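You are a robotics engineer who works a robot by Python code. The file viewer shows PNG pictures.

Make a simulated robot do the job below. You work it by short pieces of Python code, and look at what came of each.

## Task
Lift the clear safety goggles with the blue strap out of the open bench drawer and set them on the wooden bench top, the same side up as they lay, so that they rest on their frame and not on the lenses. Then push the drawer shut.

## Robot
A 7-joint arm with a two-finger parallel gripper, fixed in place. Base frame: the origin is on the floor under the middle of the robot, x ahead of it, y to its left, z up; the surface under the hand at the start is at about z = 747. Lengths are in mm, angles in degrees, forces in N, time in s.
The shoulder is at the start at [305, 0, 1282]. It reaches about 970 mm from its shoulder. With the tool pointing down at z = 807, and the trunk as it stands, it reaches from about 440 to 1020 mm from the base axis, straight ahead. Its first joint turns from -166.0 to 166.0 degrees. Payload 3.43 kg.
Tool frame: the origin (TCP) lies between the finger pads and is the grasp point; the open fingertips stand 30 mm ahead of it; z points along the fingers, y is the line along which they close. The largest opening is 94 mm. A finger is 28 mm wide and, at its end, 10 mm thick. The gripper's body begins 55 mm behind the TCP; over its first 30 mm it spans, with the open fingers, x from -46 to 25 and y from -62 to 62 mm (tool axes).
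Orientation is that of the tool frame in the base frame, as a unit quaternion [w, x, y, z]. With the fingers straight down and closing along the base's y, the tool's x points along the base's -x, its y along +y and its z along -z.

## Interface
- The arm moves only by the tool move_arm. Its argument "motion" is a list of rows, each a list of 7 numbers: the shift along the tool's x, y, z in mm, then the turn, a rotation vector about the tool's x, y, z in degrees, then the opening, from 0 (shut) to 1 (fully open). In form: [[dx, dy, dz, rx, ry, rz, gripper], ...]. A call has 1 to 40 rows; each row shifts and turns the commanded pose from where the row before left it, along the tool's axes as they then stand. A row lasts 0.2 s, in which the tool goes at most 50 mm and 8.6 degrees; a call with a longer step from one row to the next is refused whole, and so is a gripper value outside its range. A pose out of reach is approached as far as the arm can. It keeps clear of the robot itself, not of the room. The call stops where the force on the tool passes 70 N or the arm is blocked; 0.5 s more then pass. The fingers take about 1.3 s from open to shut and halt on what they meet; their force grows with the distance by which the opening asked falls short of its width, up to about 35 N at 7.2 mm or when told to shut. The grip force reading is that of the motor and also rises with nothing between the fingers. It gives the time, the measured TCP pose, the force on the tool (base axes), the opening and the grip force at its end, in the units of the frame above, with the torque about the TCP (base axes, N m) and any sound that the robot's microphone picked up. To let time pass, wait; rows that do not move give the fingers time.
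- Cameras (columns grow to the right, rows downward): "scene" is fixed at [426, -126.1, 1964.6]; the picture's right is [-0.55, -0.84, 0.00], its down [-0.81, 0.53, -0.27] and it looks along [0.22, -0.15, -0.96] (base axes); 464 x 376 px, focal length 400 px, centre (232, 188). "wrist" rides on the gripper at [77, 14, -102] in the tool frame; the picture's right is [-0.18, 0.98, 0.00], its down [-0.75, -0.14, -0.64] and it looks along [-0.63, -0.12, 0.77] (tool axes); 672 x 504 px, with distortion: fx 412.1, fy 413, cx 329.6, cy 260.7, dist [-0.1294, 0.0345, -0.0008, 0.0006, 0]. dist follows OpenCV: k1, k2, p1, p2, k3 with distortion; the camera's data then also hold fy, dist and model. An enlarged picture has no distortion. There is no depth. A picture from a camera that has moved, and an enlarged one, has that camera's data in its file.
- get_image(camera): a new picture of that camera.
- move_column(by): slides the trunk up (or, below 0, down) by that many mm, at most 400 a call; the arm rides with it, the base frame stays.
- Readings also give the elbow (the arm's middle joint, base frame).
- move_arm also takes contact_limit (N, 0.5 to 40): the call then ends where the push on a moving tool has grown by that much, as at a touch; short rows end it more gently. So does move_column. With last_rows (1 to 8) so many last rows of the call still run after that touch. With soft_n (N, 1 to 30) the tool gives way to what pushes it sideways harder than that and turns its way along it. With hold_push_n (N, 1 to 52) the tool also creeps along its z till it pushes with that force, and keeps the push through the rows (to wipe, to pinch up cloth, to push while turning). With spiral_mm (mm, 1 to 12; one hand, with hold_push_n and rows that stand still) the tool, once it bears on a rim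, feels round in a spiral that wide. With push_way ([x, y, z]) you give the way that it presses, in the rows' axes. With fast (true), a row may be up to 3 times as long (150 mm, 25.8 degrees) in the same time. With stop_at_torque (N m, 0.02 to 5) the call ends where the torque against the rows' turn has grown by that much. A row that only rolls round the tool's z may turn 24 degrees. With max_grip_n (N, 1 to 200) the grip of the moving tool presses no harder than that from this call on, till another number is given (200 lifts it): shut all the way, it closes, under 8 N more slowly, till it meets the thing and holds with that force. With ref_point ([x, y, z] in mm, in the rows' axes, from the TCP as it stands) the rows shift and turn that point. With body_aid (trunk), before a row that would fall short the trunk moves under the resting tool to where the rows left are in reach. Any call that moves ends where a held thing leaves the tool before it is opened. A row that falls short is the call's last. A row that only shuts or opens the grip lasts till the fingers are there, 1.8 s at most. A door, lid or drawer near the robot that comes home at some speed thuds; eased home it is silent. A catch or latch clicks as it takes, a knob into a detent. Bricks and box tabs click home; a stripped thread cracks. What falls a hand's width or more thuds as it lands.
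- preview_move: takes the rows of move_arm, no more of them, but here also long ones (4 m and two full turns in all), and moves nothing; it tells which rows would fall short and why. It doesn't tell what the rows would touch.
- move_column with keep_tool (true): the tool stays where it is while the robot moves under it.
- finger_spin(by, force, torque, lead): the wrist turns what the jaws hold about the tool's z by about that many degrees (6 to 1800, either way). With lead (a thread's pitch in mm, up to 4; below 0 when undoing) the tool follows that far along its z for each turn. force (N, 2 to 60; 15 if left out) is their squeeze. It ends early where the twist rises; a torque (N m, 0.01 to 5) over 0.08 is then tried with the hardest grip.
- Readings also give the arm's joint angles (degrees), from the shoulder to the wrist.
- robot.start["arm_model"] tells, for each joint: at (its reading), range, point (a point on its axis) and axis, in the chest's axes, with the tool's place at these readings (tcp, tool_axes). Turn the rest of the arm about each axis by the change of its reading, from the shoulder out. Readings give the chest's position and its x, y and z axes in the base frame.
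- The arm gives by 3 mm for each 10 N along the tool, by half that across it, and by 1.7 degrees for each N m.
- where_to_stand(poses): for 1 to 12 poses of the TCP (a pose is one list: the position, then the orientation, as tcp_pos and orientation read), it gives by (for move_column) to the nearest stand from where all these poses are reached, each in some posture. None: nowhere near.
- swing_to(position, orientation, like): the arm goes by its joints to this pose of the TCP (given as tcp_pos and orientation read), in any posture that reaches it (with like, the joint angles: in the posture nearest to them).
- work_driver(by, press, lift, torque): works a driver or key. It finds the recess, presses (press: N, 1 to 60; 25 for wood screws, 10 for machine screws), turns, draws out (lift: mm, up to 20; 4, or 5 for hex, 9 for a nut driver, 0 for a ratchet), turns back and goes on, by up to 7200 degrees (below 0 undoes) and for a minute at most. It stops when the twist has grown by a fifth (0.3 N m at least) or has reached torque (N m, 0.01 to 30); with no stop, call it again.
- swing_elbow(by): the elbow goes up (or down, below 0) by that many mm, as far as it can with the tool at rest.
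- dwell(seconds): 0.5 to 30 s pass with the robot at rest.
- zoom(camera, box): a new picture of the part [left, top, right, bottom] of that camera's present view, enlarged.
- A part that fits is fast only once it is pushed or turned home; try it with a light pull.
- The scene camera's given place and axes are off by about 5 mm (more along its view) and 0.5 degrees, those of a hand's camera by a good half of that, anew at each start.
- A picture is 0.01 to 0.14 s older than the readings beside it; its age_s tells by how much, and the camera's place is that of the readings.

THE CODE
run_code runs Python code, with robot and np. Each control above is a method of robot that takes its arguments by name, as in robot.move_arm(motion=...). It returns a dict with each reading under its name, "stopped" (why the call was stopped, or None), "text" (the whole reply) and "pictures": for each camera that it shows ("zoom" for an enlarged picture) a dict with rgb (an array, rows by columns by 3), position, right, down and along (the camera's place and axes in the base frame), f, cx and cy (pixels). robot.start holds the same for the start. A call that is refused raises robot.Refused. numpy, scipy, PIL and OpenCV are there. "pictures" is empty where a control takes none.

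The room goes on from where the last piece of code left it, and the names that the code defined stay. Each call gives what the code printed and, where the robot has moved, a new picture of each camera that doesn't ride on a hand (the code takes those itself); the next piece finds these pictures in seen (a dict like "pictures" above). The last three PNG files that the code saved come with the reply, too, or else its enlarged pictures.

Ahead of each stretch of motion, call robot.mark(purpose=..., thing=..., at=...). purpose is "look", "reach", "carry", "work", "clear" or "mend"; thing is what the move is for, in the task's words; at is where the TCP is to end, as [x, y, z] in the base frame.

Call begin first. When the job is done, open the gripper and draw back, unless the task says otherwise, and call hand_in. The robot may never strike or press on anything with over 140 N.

Request:
begin()

```text
The code runs in /workdir/runs/start0.
time: 0.0
tcp_pos: [681.8, 143.3, 1131.8]
orientation: [-0.001, 0.0, 1.0, 0.0]
contact_force: [0.5, 0.0, -0.5]
moment: [-0.01, 0.0, -0.04]
width: 94.1
grip_force: 0.2
joint angles: [33.0, 74.6, -69.8, 128.0, 89.7, -115.2, 92.2]
elbow: [655.1, -182.9, 1187.4]
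trunk travel left (down, up): [-397.0, 93.0]
chest position: [306.4, -0.1, 1280.2]
chest axes: [[1.0, 0.0002, -0.0016], [-0.0002, 1.0, -0.0001], [0.0016, 0.0001, 1.0]]
at 0 s; pictures: scene
```

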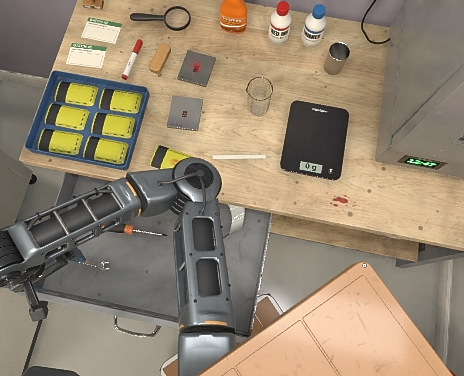

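```python
from PIL import Image
import json
print({k:(v if k not in('pictures',) else list(v)) for k,v in robot.start.items()})
r=robot.get_image(camera='wrist')
print(r['text'])
p=r['pictures']['wrist']
print({k:v for k,v in p.items() if k!='rgb'})
Image.fromarray(p['rgb']).save('w0.png')
w0=p
r=robot.get_image(camera='scene')
s0=r['pictures']['scene']
print({k:v for k,v in s0.items() if k!='rgb'})
Image.fromarray(s0['rgb']).resize((1392,1128),Image.LANCZOS).save('s0.png')
r=robot.zoom(camera='scene',box=[0,150,290,376])
Image.fromarray(r['pictures']['zoom']['rgb']).save('z0.png')
print({k:v for k,v in r['pictures']['zoom'].items() if k!='rgb'})
```

```text
{'stopped': None, 'text': 'time: 0.0\ntcp_pos: [681.8, 143.3, 1131.8]\norientation: [-0.001, 0.0, 1.0, 0.0]\ncontact_force: [0.5, 0.0, -0.5]\nmoment: [-0.01, 0.0, -0.04]\nwidth: 94.1\ngrip_force: 0.2\njoint angles: [33.0, 74.6, -69.8, 128.0, 89.7, -115.2, 92.2]\nelbow: [655.1, -182.9, 1187.4]\ntrunk travel left (down, up): [-397.0, 93.0]\nchest position: [306.4, -0.1, 1280.2]\nchest axes: [[1.0, 0.0002, -0.0016], [-0.0002, 1.0, -0.0001], [0.0016, 0.0001, 1.0]]', 'time': 0.0, 'tcp_pos': [681.8, 143.3, 1131.8], 'orientation': [-0.001, 0.0, 1.0, 0.0], 'contact_force': [0.5, 0.0, -0.5], 'moment': [-0.01, 0.0, -0.04], 'width': 94.1, 'grip_force': 0.2, 'joint angles': [33.0, 74.6, -69.8, 128.0, 89.7, -115.2, 92.2], 'elbow': [655.1, -182.9, 1187.4], 'trunk travel left (down, up)': [-397.0, 93.0], 'chest position': [306.4, -0.1, 1280.2], 'chest axes': [[1.0, 0.0002, -0.0016], [-0.0002, 1.0, -0.0001], [0.0016, 0.0001, 1.0]], 'pictures': ['scene', 'wrist'], 'arm_model': {'at': [33.0, 74.58, -69.84, 128.05, 89.67, -115.18, 92.2], 'range': [[-164.0, 164.0], [-84.0, 124.0], [-147.0, 147.0], [2.0, 147.0], [-164.0, 164.0], [-115.0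, 115.0], [-172.0, 172.0]], 'point': [[-2.2, -0.1, 101.3], [-2.0, -0.1, 1.3], [95.7, -63.5, -30.7], [346.7, -182.8, -92.3], [381.7, -77.8, -43.8], [373.0, 141.8, 59.6], [373.1, 141.8, -10.4]], 'axis': [[0.0016, 0.0001, -1.0], [-0.5446, -0.8387, -0.0009], [0.8089, -0.525, -0.2647], [0.0202, -0.4251, 0.9049], [-0.0358, 0.9042, 0.4255], [0.9993, 0.0385, 0.0021], [0.0021, 0.0001, -1.0]], 'slides': [False, False, False, False, False, False, False], 'tcp': [373.4, 141.9, -145.4], 'tool_axes': [[-1.0, -0.0002, -0.0021], [-0.0002, 1.0, 0.0001], [0.0021, 0.0001, -1.0]]}}
taken
{'position': array([ 604.8,  157.2, 1233.3]), 'right': array([1.826e-01, 9.832e-01, 5.000e-04]), 'down': array([ 0.7547, -0.1405,  0.6408]), 'along': array([ 0.6302, -0.1167, -0.7677]), 'f': 412.1, 'cx': 329.6, 'cy': 260.7, 'fy': 413.0, 'dist': array([-0.1294,  0.0345, -0.0008,  0.0006,  0.    ]), 'model': 'radial', 'age_s': 0.039}
{'position': array([ 426. , -126.1, 1964.6]), 'right': array([-0.5501, -0.8351,  0.    ]), 'down': array([-0.805 ,  0.5302, -0.2663]), 'along': array([ 0.2224, -0.1465, -0.9639]), 'f': 400.3, 'cx': 232.0, 'cy': 188.0, 'age_s': 0.046}
{'position': array([ 426. , -126.1, 1964.6]), 'right': array([-0.5501, -0.8351,  0.    ]), 'down': array([-0.805 ,  0.5302, -0.2663]), 'along': array([ 0.2224, -0.1465, -0.9639]), 'f': 640.4, 'cx': 371.2, 'cy': 75.2, 'age_s': 0.046}
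at 0 s; pictures: w0.png, s0.png, z0.png
```

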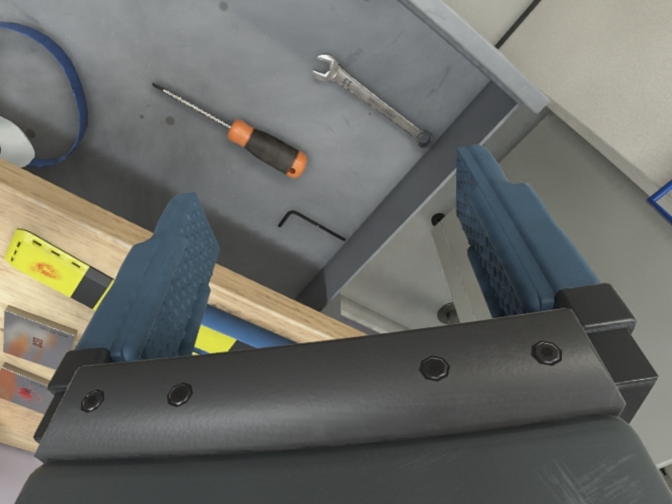

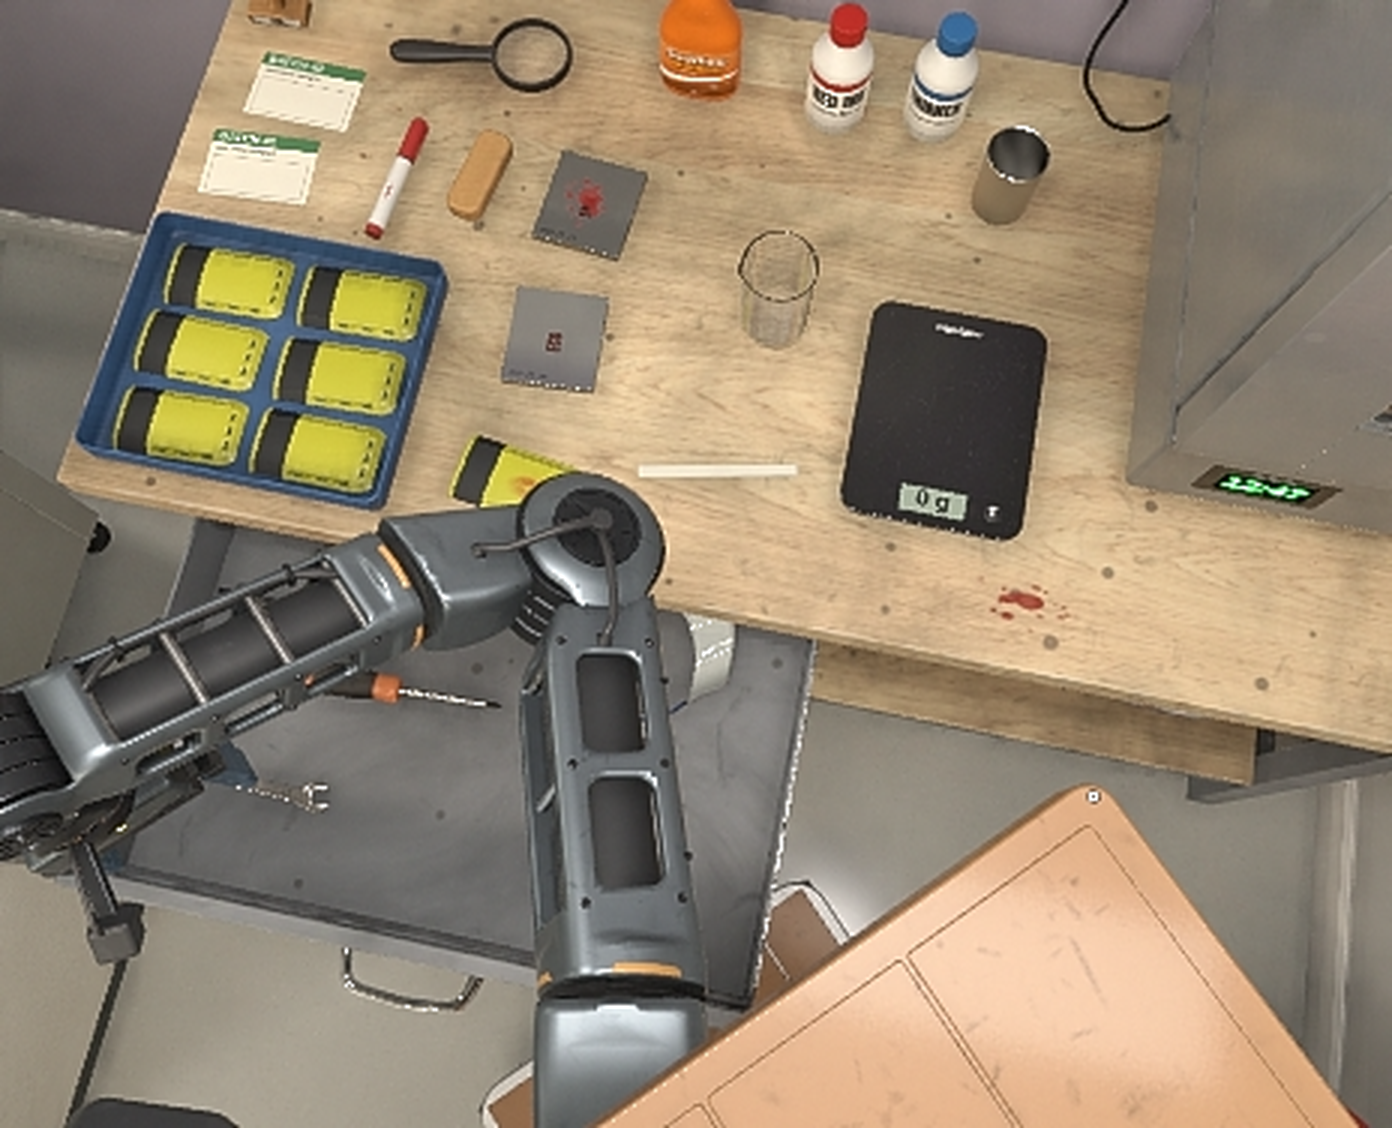

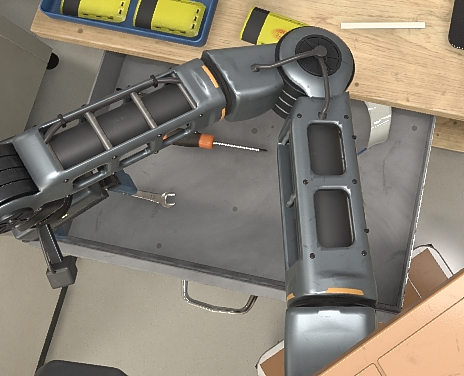

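```python
import cv2
from scipy.spatial.transform import Rotation as Rot
def ray(p,u,v):
    if 'dist' in p and p.get('dist') is not None:
        K=np.array([[p['f'],0,p['cx']],[0,p.get('fy',p['f']),p['cy']],[0,0,1.]])
        x,y=cv2.undistortPointsIter(np.array([[[u,v]]],float),K,np.array(p['dist'],float),None,None,(cv2.TERM_CRITERIA_COUNT|cv2.TERM_CRITERIA_EPS,100,1e-9))[0,0]
    else:
        x=(u-p['cx'])/p['f'];y=(v-p['cy'])/p.get('fy',p['f'])
    d=np.array(p['along'])+x*np.array(p['right'])+y*np.array(p['down'])
    return np.array(p['position'],float),d/np.linalg.norm(d)
def atz(p,u,v,z):
    o,d=ray(p,u,v);return o+d*(z-o[2])/d[2]
def proj(p,P):
    q=np.array(P,float)-p['position'];z=q@p['along'];x=q@p['right']/z;y=q@p['down']/z
    if 'dist' in p and p.get('dist') is not None:
        k1,k2,p1,p2,k3=p['dist'];r2=x*x+y*y;s=1+k1*r2+k2*r2*r2+k3*r2**3
        x,y=x*s+2*p1*x*y+p2*(r2+2*x*x),y*s+p1*(r2+2*y*y)+2*p2*x*y
    return np.array([p['cx']+p['f']*x,p['cy']+p.get('fy',p['f'])*y]).T
def tri(*obs):
    A=np.zeros((3,3));b=np.zeros(3);L=[]
    for p,u,v in obs:
        o,d=ray(p,u,v);M=np.eye(3)-np.outer(d,d);A+=M;b+=M@o;L.append((M,o))
    X=np.linalg.solve(A,b);return X.round(1),[round(float(np.linalg.norm(M@(X-o))),1) for M,o in L]
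def zoom(cam,box,name,sc=2):
    p=robot.zoom(camera=cam,box=box)['pictures']['zoom']
    im=Image.fromarray(p['rgb']);im.resize((im.width*sc,im.height*sc),Image.LANCZOS).save(name);return p
print('screwdriver tip',tri((w0,153,85),(s0,500/3,706/3)))
print('wrench',tri((w0,325,68),(s0,317/3,797/3)))
print('yellow',tri((w0,45,270),(s0,527/3,486/3)))
za=zoom('scene',[195,180,275,245],'za.png')
zb=zoom('wrist',[0,0,240,180],'zb.png',1)
zc=zoom('scene',[0,240,170,376],'zc.png')
```

```text
screwdriver tip (array([693.4, -62.9, 764.3]), [5.6, 5.6])
wrench (array([711.8, 131.3, 778.2]), [5.5, 5.5])
yellow (array([ 817.5, -195.6,  918.4]), [2.3, 2.3])
at 0 s; pictures: za.png, zb.png, zc.png
```

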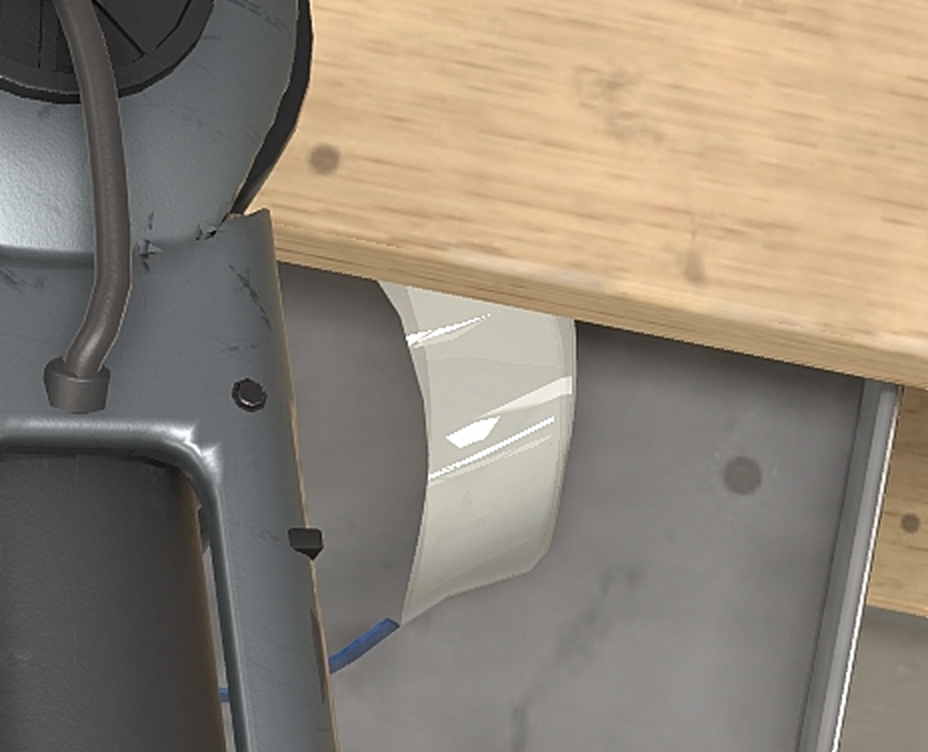

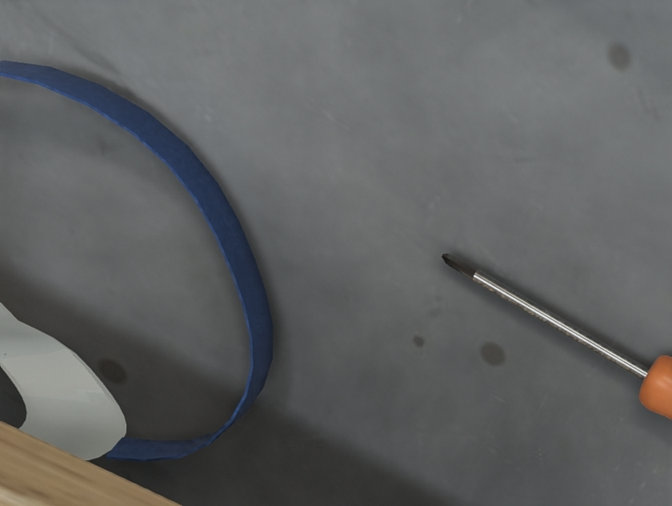

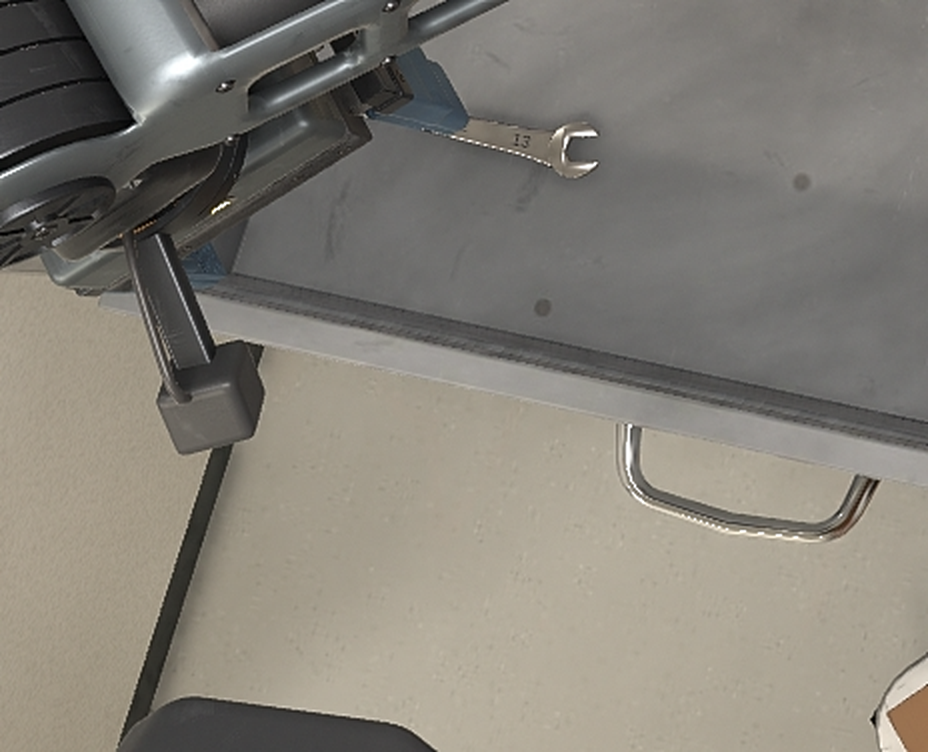

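```python
np.set_printoptions(precision=1,suppress=True)
za_=lambda u,v,z:atz(za,u/2,v/2,z)
for z in (880,900,920):
    print(z,'edge',za_(275,232,z),za_(928,360,z),atz(s0,58/3,480/3,z),atz(s0,1392/3,730/3,z))
for z in (747,):
    print('sd tip',atz(w0,153,85,z+5),atz(s0,500/3,706/3,z+5))
    print('wrench',atz(w0,325,68,z+5),atz(zc,575/2,150/2,z+5))
    print('spot',atz(zb,492,353,z),atz(s0,478/3,667/3,z))
    print('spot2',atz(zb,619,56,z),atz(zc,801/2,182/2,z))
print('strap',[atz(zb,u,v,765) for u,v in [(0,68),(150,140),(262,320),(220,435),(110,452)]])
print('gog top',[za_(u,v,815) for u,v in [(380,282),(427,430),(402,622),(535,570),(576,330)]])
z1=zoom('scene',[10,130,130,200],'z1.png')
z2=zoom('wrist',[0,140,260,335],'z2.png',2)
z3=zoom('wrist',[250,0,600,340],'z3.png',2)
```

```text
880 edge [ 667.6 -240.7  880. ] [ 555.2 -354.1  880. ] [1081.1  172.3  880. ] [ 200.9 -730.   880. ]
900 edge [ 663.1 -238.6  900. ] [ 552.8 -349.9  900. ] [1069.   166.8  900. ] [ 205.  -718.9  900. ]
920 edge [ 658.7 -236.5  920. ] [ 550.4 -345.7  920. ] [1057.   161.3  920. ] [ 209.2 -707.7  920. ]
sd tip [701.6 -69.4 752. ] [690.3 -62.2 752. ]
wrench [724. 130. 752.] [712.8 137.4 752. ]
spot [747.5 -69.2 747. ] [738.5 -63.7 747. ]
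spot2 [641.   36.7 747. ] [630.8  43.6 747. ]
strap [array([ 598. , -205.1,  765. ]), array([ 632. , -162.5,  765. ]), array([ 708.1, -159.7,  765. ]), array([ 756.2, -213.8,  765. ]), array([ 754.3, -274.5,  765. ])]
gog top [array([ 656.3, -262.8,  815. ]), array([ 617.7, -251.7,  815. ]), array([ 580.5, -219.7,  815. ]), array([ 573.1, -254.7,  815. ]), array([ 618.5, -297.6,  815. ])]
at 0 s; pictures: z1.png, z2.png, z3.png
```

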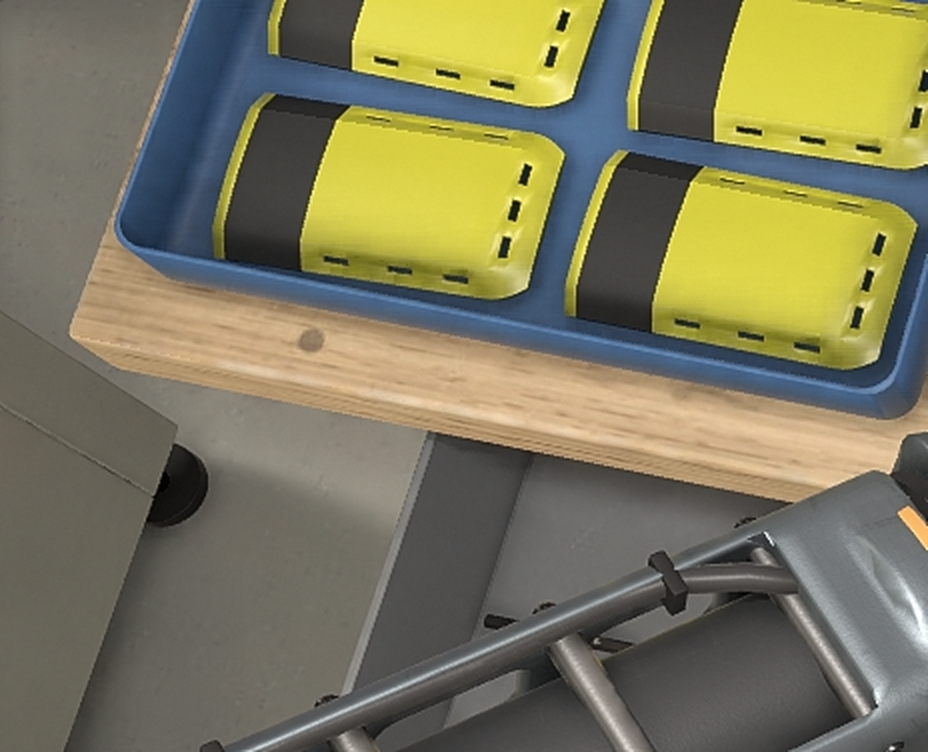

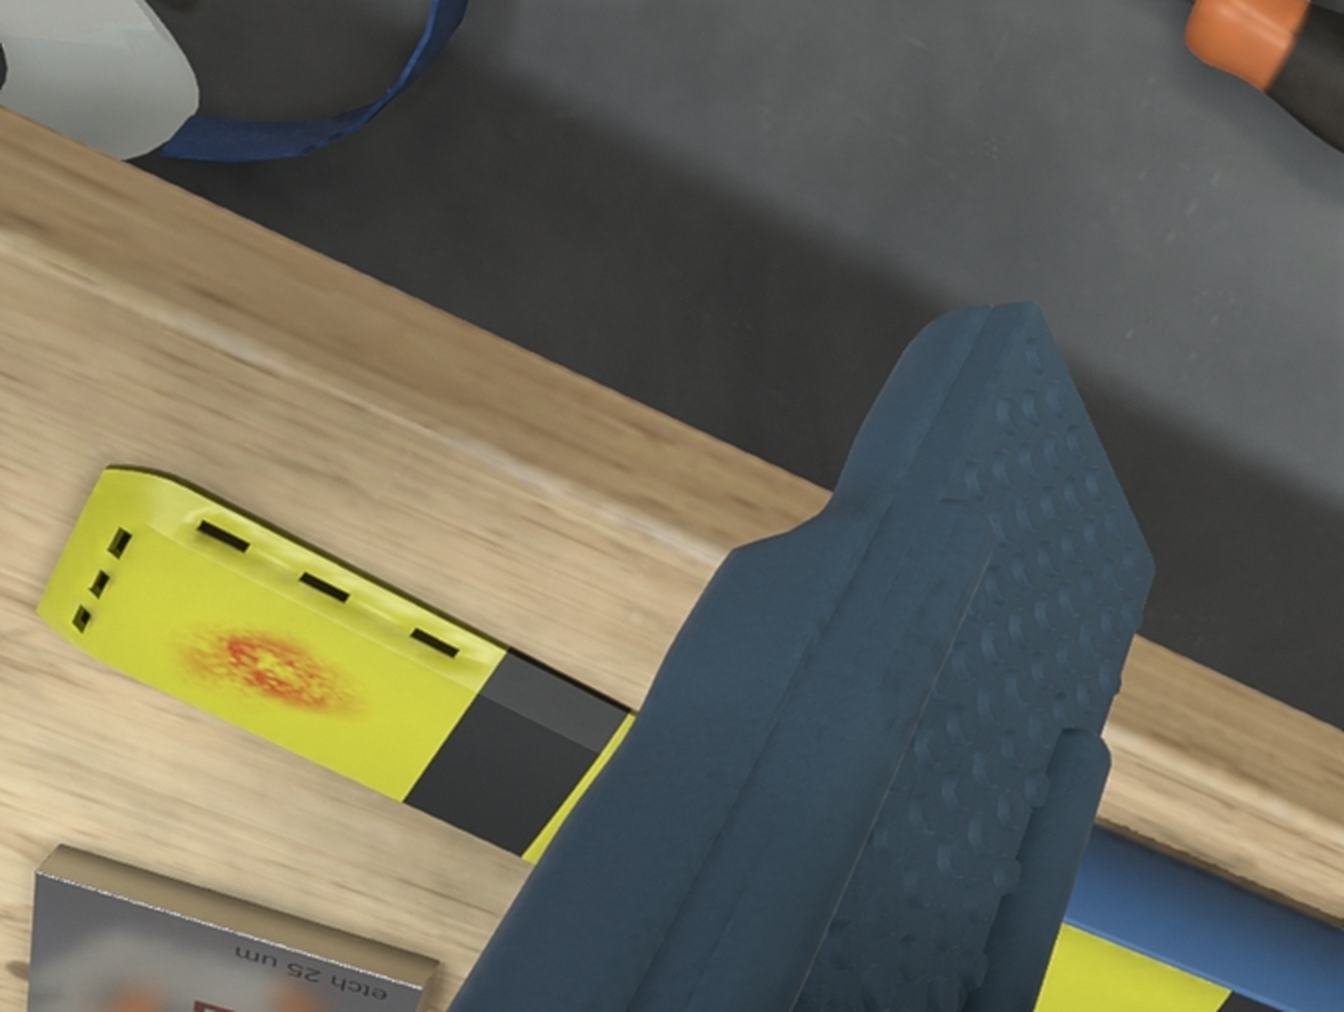

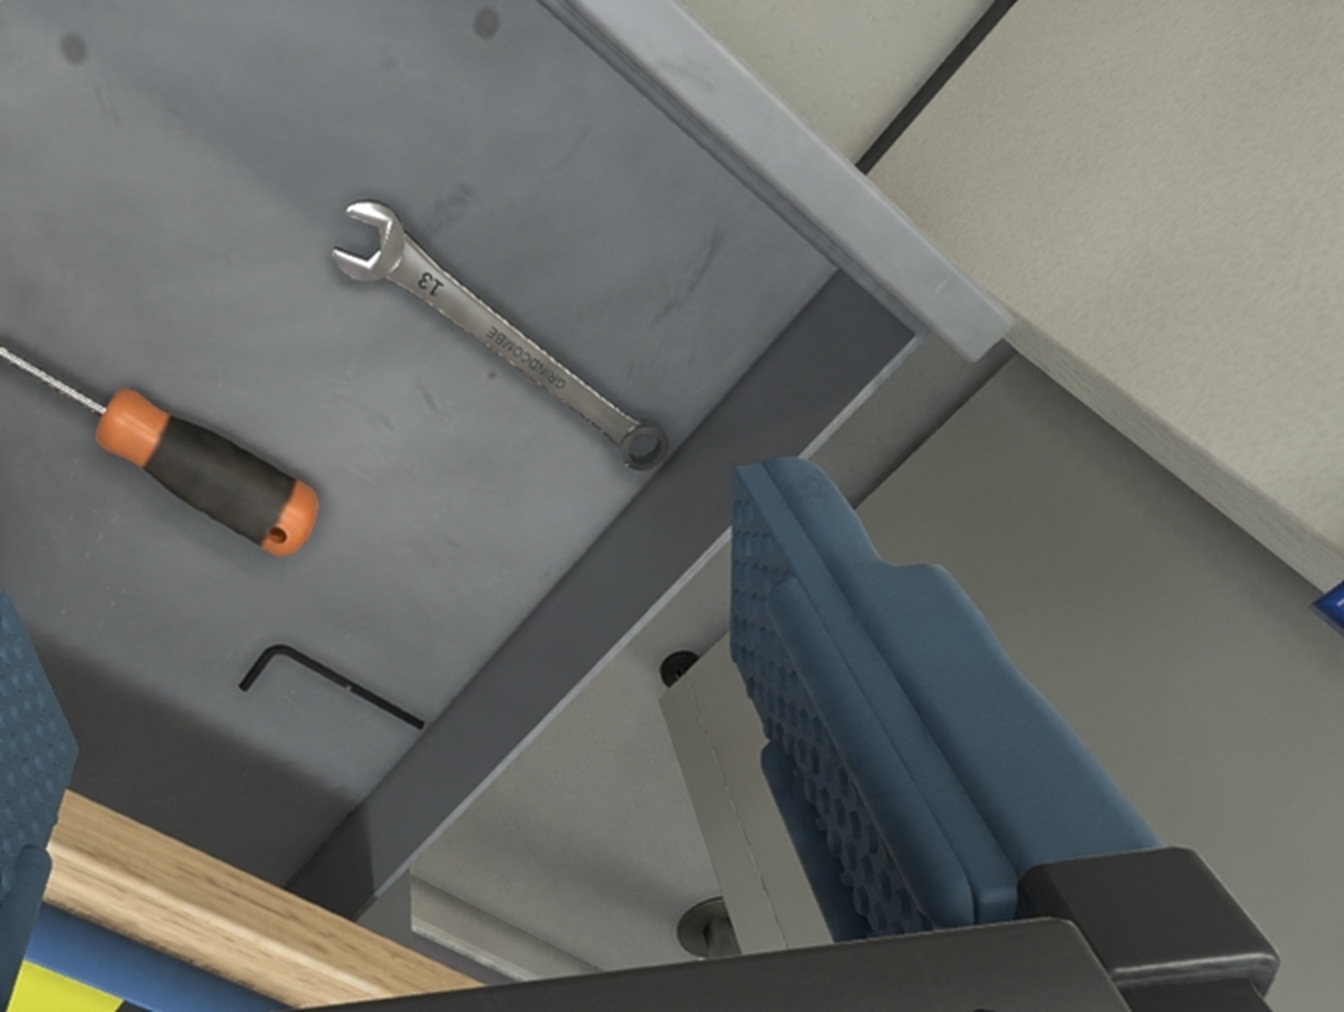

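```python
from PIL import ImageDraw
a=atz(s0,58/3,480/3,900);b=atz(s0,1392/3,730/3,900)
U=(b-a)/np.linalg.norm(b-a);Z=np.array([0,0,1.]);V=np.cross(Z,U);print(U*1000,V*1000)
B=np.array([U,V,Z]).T
def tob(P):return np.array(P,float)@B
def frb(*q):return B@np.array(q,float).ravel()
def rect(p,z,u0,u1,v0,v1,name,s=1.5,grid=50):
    uu,vv=np.meshgrid(np.arange(u0,u1,1/s),np.arange(v1,v0,-1/s))
    P=np.stack([uu.ravel(),vv.ravel(),np.full(uu.size,z)],1)@B.T
    q=proj(p,P).astype(np.float32)
    im=cv2.remap(p['rgb'],q[:,0].reshape(uu.shape),q[:,1].reshape(uu.shape),cv2.INTER_CUBIC)
    im=Image.fromarray(im);d=ImageDraw.Draw(im,'RGBA')
    for u in range(int(np.ceil(u0/grid)*grid),int(u1),grid):
        d.line([((u-u0)*s,0),((u-u0)*s,im.height)],fill=(0,255,255,70));d.text(((u-u0)*s+2,2),str(u),fill=(255,0,0))
    for v in range(int(np.ceil(v0/grid)*grid),int(v1),grid):
        d.line([(0,(v1-v)*s),(im.width,(v1-v)*s)],fill=(0,255,255,70));d.text((2,(v1-v)*s+2),str(v),fill=(255,0,0))
    im.save(name)
zbench=robot.zoom(camera='scene',box=[140,10,464,272])['pictures']['zoom']
rect(zbench,900,-550,400,600,1250,'r0.png',1.4)
rect(s0,845,-850,100,200,750,'r1.png',1.4)
for z in (880,890,900,910,920):
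    print(z,'wrist edge',tob(atz(z2,0,235/2,z)),tob(atz(z2,720/2,560/2,z)),tob(atz(z2,1340/2,835/2,z)),'scene',tob(za_(275,232,z)),tob(za_(928,360,z)))
for z in (850,860,870,880):
    print(z,'wrist low edge',tob(atz(z2,0,105/2,z)),tob(atz(z2,830/2,490/2,z)),'scene',tob(za_(277,262,z)),tob(za_(928,388,z)))
for z in (820,835,850,865):
    print(z,'drawer corner',tob(atz(z3,1012/2,322/2,z)),tob(atz(zc,97/2,306/2,z)))
print('strap',[tob(atz(zb,u,v,755)) for u,v in [(0,68),(150,140),(262,320),(220,435),(110,452)]])
print('gog top',[tob(za_(u,v,815)) for u,v in [(380,282),(427,430),(402,622),(535,570),(576,330)]])
print(tob(robot.start['tcp_pos']),tob([305,0,1282]))
```

```text
[-698.3 -715.8    0. ] [ 715.8 -698.3    0. ]
880 wrist edge [-354.5  673.   880. ] [-503.   676.3  880. ] [-667.8  678.3  880. ] scene [-293.8  646.   880. ] [-134.2  644.7  880. ]
890 wrist edge [-359.6  663.1  890. ] [-503.9  666.3  890. ] [-664.   668.2  890. ] scene [-293.   643.6  890. ] [-134.9  642.4  890. ]
900 wrist edge [-364.7  653.2  900. ] [-504.8  656.3  900. ] [-660.2  658.2  900. ] scene [-292.2  641.3  900. ] [-135.6  640.   900. ]
910 wrist edge [-369.8  643.3  910. ] [-505.7  646.3  910. ] [-656.5  648.1  910. ] scene [-291.4  639.   910. ] [-136.3  637.7  910. ]
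920 wrist edge [-374.9  633.4  920. ] [-506.6  636.3  920. ] [-652.7  638.1  920. ] scene [-290.6  636.6  920. ] [-136.9  635.4  920. ]
850 wrist low edge [-336.4  667.3  850. ] [-516.6  668.9  850. ] scene [-294.2  645.6  850. ] [-131.1  644.7  850. ]
860 wrist low edge [-341.6  658.4  860. ] [-517.1  659.9  860. ] scene [-293.5  643.3  860. ] [-131.8  642.5  860. ]
870 wrist low edge [-346.7  649.4  870. ] [-517.6  650.9  870. ] scene [-292.7  641.1  870. ] [-132.5  640.2  870. ]
880 wrist low edge [-351.9  640.4  880. ] [-518.1  641.9  880. ] scene [-291.9  638.8  880. ] [-133.1  637.9  880. ]
820 drawer corner [-795.6  306.9  820. ] [-790.7  292.1  820. ]
835 drawer corner [-786.1  307.5  835. ] [-783.1  293.5  835. ]
850 drawer corner [-776.6  308.1  850. ] [-775.4  294.8  850. ]
865 drawer corner [-767.2  308.7  865. ] [-767.8  296.1  865. ]
strap [array([-265.2,  576.6,  755. ]), array([-320.5,  571. ,  755. ]), array([-376.9,  624.7,  755. ]), array([-371.6,  698.4,  755. ]), array([-325.8,  740.3,  755. ])]
gog top [array([-270.2,  653.4,  815. ]), array([-251.2,  618. ,  815. ]), array([-248. ,  568.9,  815. ]), array([-217.8,  588.1,  815. ]), array([-218.9,  650.5,  815. ])]
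[-578.7  388.  1131.8] [-213.   218.3 1282. ]
at 0 s; pictures: r0.png, r1.png
```

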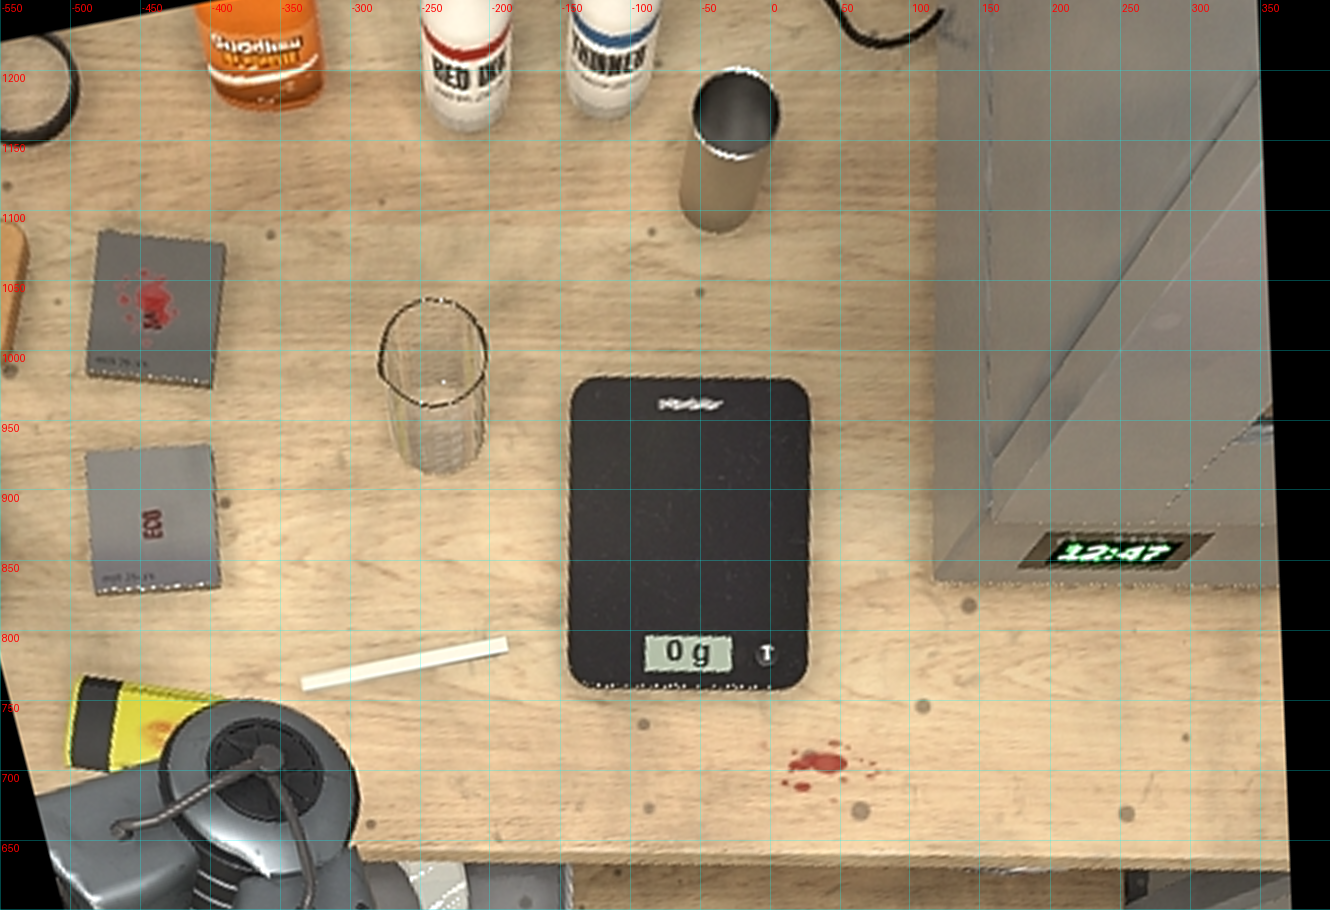

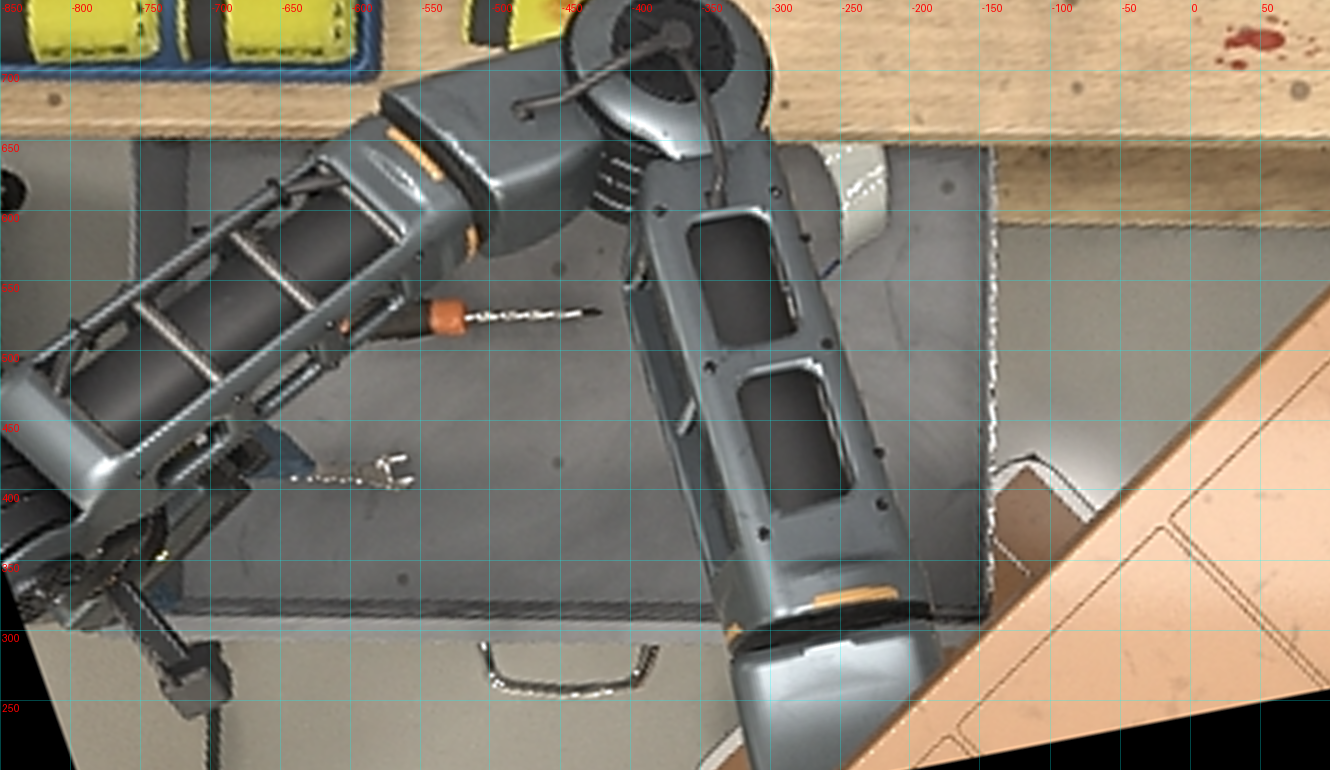

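```python
from scipy.spatial.transform import Slerp
def q2R(q):return Rot.from_quat([q[1],q[2],q[3],q[0]]).as_matrix()
def R2q(R):
    q=Rot.from_matrix(R).as_quat();return [float(q[3]),float(q[0]),float(q[1]),float(q[2])]
def ori(tilt=0,yaw=0,roll=0):
    # bench frame; tool z down, tilted toward +V; camera on the -V side; then yaw about vertical
    R0=np.array([[0,-1,0],[-1,0,0],[0,0,-1.]]).T
    return B@Rot.from_euler('z',yaw,degrees=True).as_matrix()@Rot.from_euler('x',tilt,degrees=True).as_matrix()@R0@Rot.from_euler('z',roll,degrees=True).as_matrix()
last=robot.start
def cur():return np.array(last['tcp_pos'],float),q2R(last['orientation'])
def rows_from(poses,start=None):
    P,R=start or cur();out=[]
    for P2,R2,g in poses:
        out.append([*map(float,R.T@(P2-P)),*map(float,Rot.from_matrix(R.T@R2).as_rotvec(degrees=True)),float(g)]);P,R=P2,R2
    return out
am=robot.start['arm_model']
def fk(q,chest=None):
    chest=np.array(chest if chest is not None else last['chest position'])
    R=np.eye(3);t=np.zeros(3);pts=[]
    for i in range(7):
        p=np.array(am['point'][i]);ax=np.array(am['axis'][i]);ax=ax/np.linalg.norm(ax)
        pts.append(R@p+t+chest)
        Ri=Rot.from_rotvec(ax*np.radians(q[i]-am['at'][i])).as_matrix()
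        t=t+R@(p-Ri@p);R=R@Ri
    return R@np.array(am['tcp'])+t+chest,R@np.array(am['tool_axes']).T,pts
q=list(am['at']);q[3]=147;print(np.linalg.norm(fk(q)[2][5]-fk(q)[2][1]))
for tilt in (20,30,40):
  for pre in ([-240,520,950],[-250,540,900]):
    R=ori(tilt)
    r=robot.preview_move(motion=rows_from([(frb(pre),R,0.8),(frb(-240,620,800),R,0.8)]))
    print(tilt,pre,r['text'])
print(r.keys())
```

```text
294.0206522674718
20 [-240, 520, 950] would fall short: row 1, 2 (row 1: joint 4 at its end (1 is at the shoulder); short by 241.0 mm and 29.0 degrees; another posture of the arm reaches the last pose; with body_aid the robot looks for a place from which the rows are in reach)
20 [-250, 540, 900] would fall short: row 1 (row 1: joint 4 at its end (1 is at the shoulder); short by 215.0 mm and 25.0 degrees; another posture of the arm reaches the last pose; with body_aid the robot looks for a place from which the rows are in reach)
30 [-240, 520, 950] would fall short: row 1, 2 (row 1: joint 4 at its end (1 is at the shoulder); short by 259.0 mm and 35.0 degrees; another posture of the arm reaches the last pose; with body_aid the robot looks for a place from which the rows are in reach)
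30 [-250, 540, 900] would fall short: row 1, 2 (row 1: joint 4 at its end (1 is at the shoulder); short by 258.0 mm and 32.0 degrees; another posture of the arm reaches the last pose; with body_aid the robot looks for a place from which the rows are in reach)
40 [-240, 520, 950] would fall short: row 1, 2 (row 1: joint 4 at its end (1 is at the shoulder); short by 276.0 mm and 40.0 degrees; another posture of the arm reaches the last pose; with body_aid the robot looks for a place from which the rows are in reach)
40 [-250, 540, 900] would fall short: row 1, 2 (row 1: joint 4 at its end (1 is at the shoulder); short by 278.0 mm and 39.0 degrees; another posture of the arm reaches the last pose; with body_aid the robot looks for a place from which the rows are in reach)
dict_keys(['stopped', 'text', 'would fall short', 'pictures'])
at 0 s; pictures: scene
```

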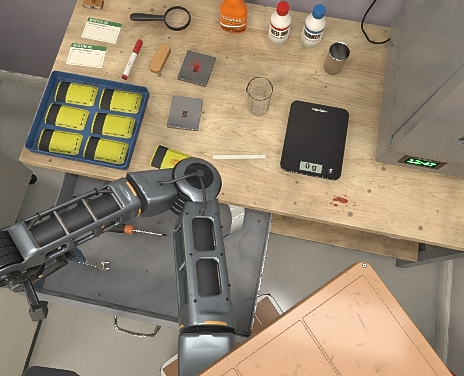

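```python
def pose(b,R):return [*map(float,frb(b)),*R2q(R)]
R=ori(28)
ps=[pose([-245,530,900],R),pose([-240,625,795],R),pose([-240,520,810],R),pose([-230,520,920],R),pose([-50,530,990],R),pose([250,710,950],R),pose([-455,220,800],ori(45)),pose([-455,600,800],ori(45))]
print(robot.where_to_stand(poses=ps)['text'])
```

```text
by: None
at 0 s; pictures: scene
```

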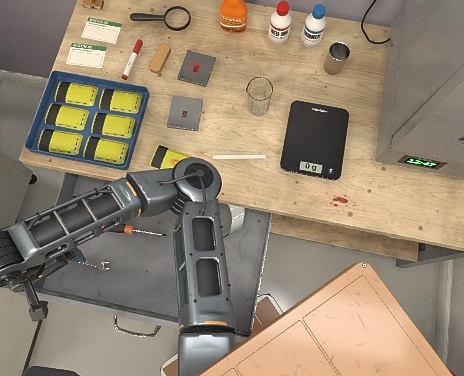

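```python
for p in ps:print(tob(p[:3]),robot.where_to_stand(poses=[p])['text'])
for tilt in (0,10,20,30):
    print(tilt,[robot.where_to_stand(poses=[pose(b,ori(tilt))])['text'] for b in ([-245,530,900],[-240,625,795],[-240,520,810],[-230,520,920],[-230,520,980],[-50,530,990],[250,710,950],[-455,220,800],[-455,270,830],[-600,270,830])])
```

```text
[-245.  530.  900.] by: 0.0
[-240.  625.  795.] by: 0.0
[-240.  520.  810.] by: 0.0
[-230.  520.  920.] by: None
[-50. 530. 990.] by: None
[250. 710. 950.] by: -100.0
[-455.  220.  800.] by: 0.0
[-455.  600.  800.] by: 0.0
0 ['by: 0.0', 'by: 0.0', 'by: 0.0', 'by: 0.0', 'by: 0.0', 'by: 0.0', 'by: -100.0', 'by: 0.0', 'by: 0.0', 'by: 0.0']
10 ['by: 0.0', 'by: 0.0', 'by: 0.0', 'by: 0.0', 'by: -300.0', 'by: 0.0', 'by: -100.0', 'by: 0.0', 'by: 0.0', 'by: 0.0']
20 ['by: 0.0', 'by: 0.0', 'by: 0.0', 'by: None', 'by: -300.0', 'by: 0.0', 'by: -100.0', 'by: 0.0', 'by: 0.0', 'by: 0.0']
30 ['by: None', 'by: 0.0', 'by: 0.0', 'by: None', 'by: None', 'by: None', 'by: -100.0', 'by: 0.0', 'by: 0.0', 'by: 0.0']
at 0 s; pictures: scene
```

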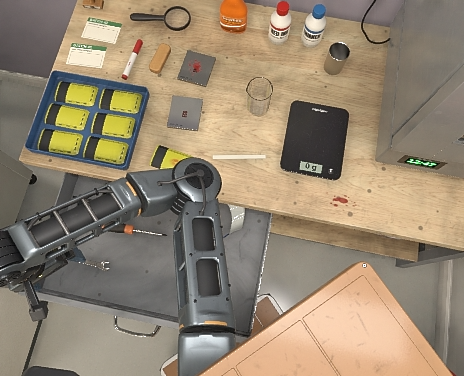

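```python
def pv(wps,g=0.8):
    r=robot.preview_move(motion=rows_from([(frb(b),R,g) for b,R in wps]));return r['text']
base=[([-480,530,1000],ori(8,20)),([-340,545,900],ori(18,0)),([-260,545,870],ori(25,-10)),([-240,620,795],ori(25,-10)),([-240,520,805],ori(25,-10))]
print(pv(base))
b2=base+[([-230,520,885],ori(25,-10)),([-100,520,900],ori(25,-10)),([50,520,980],ori(25,-10))]
print(pv(b2))
for e in ([250,710,950],[200,710,950],[150,710,950],[-240,710,950]):
    print(e,pv(b2+[(e,ori(25,-10))]),robot.where_to_stand(poses=[pose(e,ori(25,-10))])['text'])
b3=base+[([-450,520,885],ori(25,-10)),([-450,520,980],ori(25,-10)),([-400,680,990],ori(25,-10))]
print(pv(b3))
for e in ([250,710,950],[200,710,950],[150,710,950],[-240,710,950]):
    print(e,pv(b3+[(e,ori(25,-10))]))
```

```text
every row is in reach
would fall short: row 8 (row 8: the arm would meet the robot's body; short by 102.0 mm and 0.0 degrees; another posture of the arm reaches the last pose; with body_aid the robot looks for a place from which the rows are in reach)
[250, 710, 950] would fall short: row 8, 9 (row 8: the arm would meet the robot's body; short by 102.0 mm and 0.0 degrees; another posture of the arm reaches the last pose; with body_aid the robot looks for a place from which the rows are in reach) by: -100.0
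[200, 710, 950] would fall short: row 8, 9 (row 8: the arm would meet the robot's body; short by 102.0 mm and 0.0 degrees; another posture of the arm reaches the last pose; with body_aid the robot looks for a place from which the rows are in reach) by: 0.0
[150, 710, 950] would fall short: row 8, 9 (row 8: the arm would meet the robot's body; short by 102.0 mm and 0.0 degrees; another posture of the arm reaches the last pose; with body_aid the robot looks for a place from which the rows are in reach) by: 0.0
[-240, 710, 950] would fall short: row 8, 9 (row 8: the arm would meet the robot's body; short by 102.0 mm and 0.0 degrees; another posture of the arm reaches the last pose; with body_aid the robot looks for a place from which the rows are in reach) by: 0.0
every row is in reach
[250, 710, 950] every row is in reach
[200, 710, 950] every row is in reach
[150, 710, 950] every row is in reach
[-240, 710, 950] every row is in reach
at 0 s; pictures: scene
```

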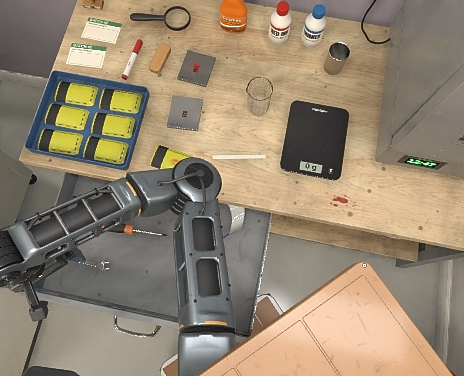

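```python
from scipy.interpolate import CubicSpline,PchipInterpolator
from scipy.spatial.transform import RotationSpline
def path(wps,g0,g1=None,step=35,astep=6,ramp=3,start=None):
    P0,R0=start or cur()
    Ps=np.array([tob(P0)]+[np.array(b,float) for b,_ in wps]);Rs=[R0]+[R for _,R in wps]
    rv=np.array([Rot.from_matrix(R@R0.T).as_rotvec(degrees=True) for R in Rs])
    d=np.maximum(np.linalg.norm(np.diff(Ps,axis=0),axis=1)/step,np.linalg.norm(np.diff(rv,axis=0),axis=1)/astep)
    t=np.r_[0,np.cumsum(d)];f=PchipInterpolator(t,np.c_[Ps,rv])
    tt=np.linspace(0,t[-1],600);X=f(tt)
    s=np.r_[0,np.cumsum(np.maximum(np.linalg.norm(np.diff(X[:,:3],axis=0),axis=1)/step,np.linalg.norm(np.diff(X[:,3:],axis=0),axis=1)/astep))]
    n=1
    while True:
        w=np.array([min(1,(i+1)/ramp,(n-i)/ramp) for i in range(n)])
        if w.sum()>=s[-1]:break
        n+=1
    ss=np.cumsum(w)/w.sum();Y=f(np.interp(ss*s[-1],s,tt))
    g1=g0 if g1 is None else g1
    return [(frb(y[:3]),Rot.from_rotvec(y[3:],degrees=True).as_matrix()@R0,g0+(g1-g0)*k) for y,k in zip(Y,ss)]
def go(poses,**kw):
    global last
    last=robot.move_arm(motion=rows_from(poses),**kw)
    print(last['text']);print('bench tcp',tob(last['tcp_pos']),'elbow',tob(last['elbow']));return last
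def wpic(name,sc=2):
    p=robot.get_image(camera='wrist')['pictures']['wrist']
    im=Image.fromarray(p['rgb']);im.resize((im.width*sc,im.height*sc),Image.LANCZOS).save(name);return p
pp=path([([-480,505,1020],ori(7,22)),([-365,540,920],ori(15,0))],1.0,step=40)
t=robot.preview_move(motion=rows_from(pp))['text'];print(len(pp),t)
if 'every row' in t:
    robot.mark(purpose='reach',thing='safety goggles',at=list(map(float,pp[-1][0])))
    go(pp);w1=wpic('w1.png')
```

```text
11 every row is in reach
time: 2.7
tcp_pos: [642.2, -117.1, 918.7]
orientation: [0.122, 0.374, 0.918, -0.05]
contact_force: [-0.8, -0.1, -0.6]
moment: [-0.03, -0.03, 0.03]
width: 94.1
grip_force: 0.0
joint angles: [80.1, 76.2, -114.5, 138.0, 48.0, -89.1, 107.2]
elbow: [409.8, -377.4, 1170.6]
joints allow a turn about the tool's z of: [90.0, -320.0]
trunk travel left (down, up): [-397.0, 93.0]
chest position: [305.8, -1.2, 1280.5]
chest axes: [[1.0, 0.0, -0.0013], [0.0, 1.0, 0.0005], [0.0013, -0.0005, 1.0]]
bench tcp [-364.6  541.5  918.7] elbow [ -16.   556.9 1170.6]
at 3 s; pictures: scene, w1.png
```

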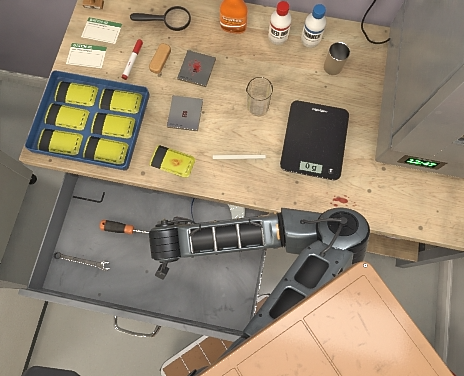

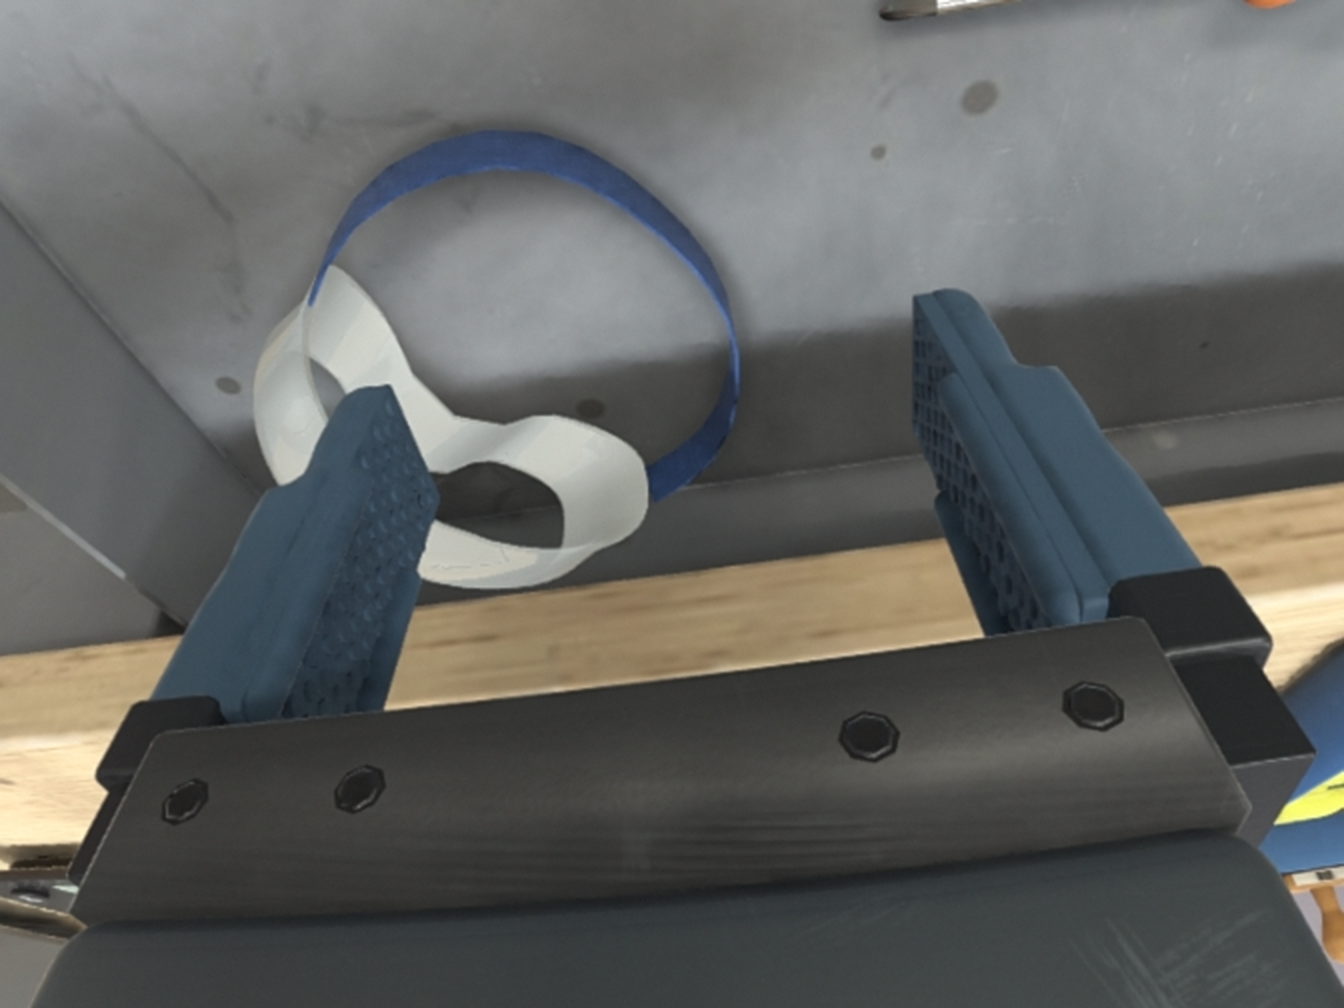

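```python
g1=zoom('wrist',[90,50,410,305],'g1.png',2)
s1=seen['scene']
print('spot',[ (tob(x[0]),x[1]) for x in [tri((w1,980/2,98/2),(zb,492,353)),tri((w1,878/2,152/2),(zb,419,341)),tri((w1,591/2,408/2),(zb,113,371)),tri((w1,228/2,385/2),(za,742/2,475/2))]])
print(tob(atz(w1,228/2,385/2,747)),tob(za_(742,475,747)))
print('strap far',[ (tob(x[0]),x[1]) for x in [tri((w1,648/2,467/2),(zb,126,437)),tri((w1,650/2,503/2),(zb,105,456))]])
print('near',[ (tob(x[0]),x[1]) for x in [tri((w1,312/2,303/2),(za,398/2,623/2))]])
sg1=zoom('scene',[195,180,275,245],'sg1.png')
rect(w1,750,-450,-100,500,850,'r2.png',3,25)
```

```text
spot [(array([-471.8,  586.6,  742.6]), [0.6, 0.6]), (array([-439. ,  602.4,  739.7]), [0.6, 0.6]), (array([-313.3,  704.5,  739.8]), [1.2, 1.2]), (array([-171.6,  636.9,  754.7]), [4.0, 4.0])]
[-167.   646.9  747. ] [-169.   635.2  747. ]
strap far [(array([-336.4,  715.5,  769.6]), [1.4, 1.4]), (array([-336.6,  717.2,  787.6]), [1.9, 1.9])]
near [(array([-253. ,  575.2,  798.2]), [5.3, 5.3])]
at 3 s; pictures: g1.png, sg1.png, r2.png
```

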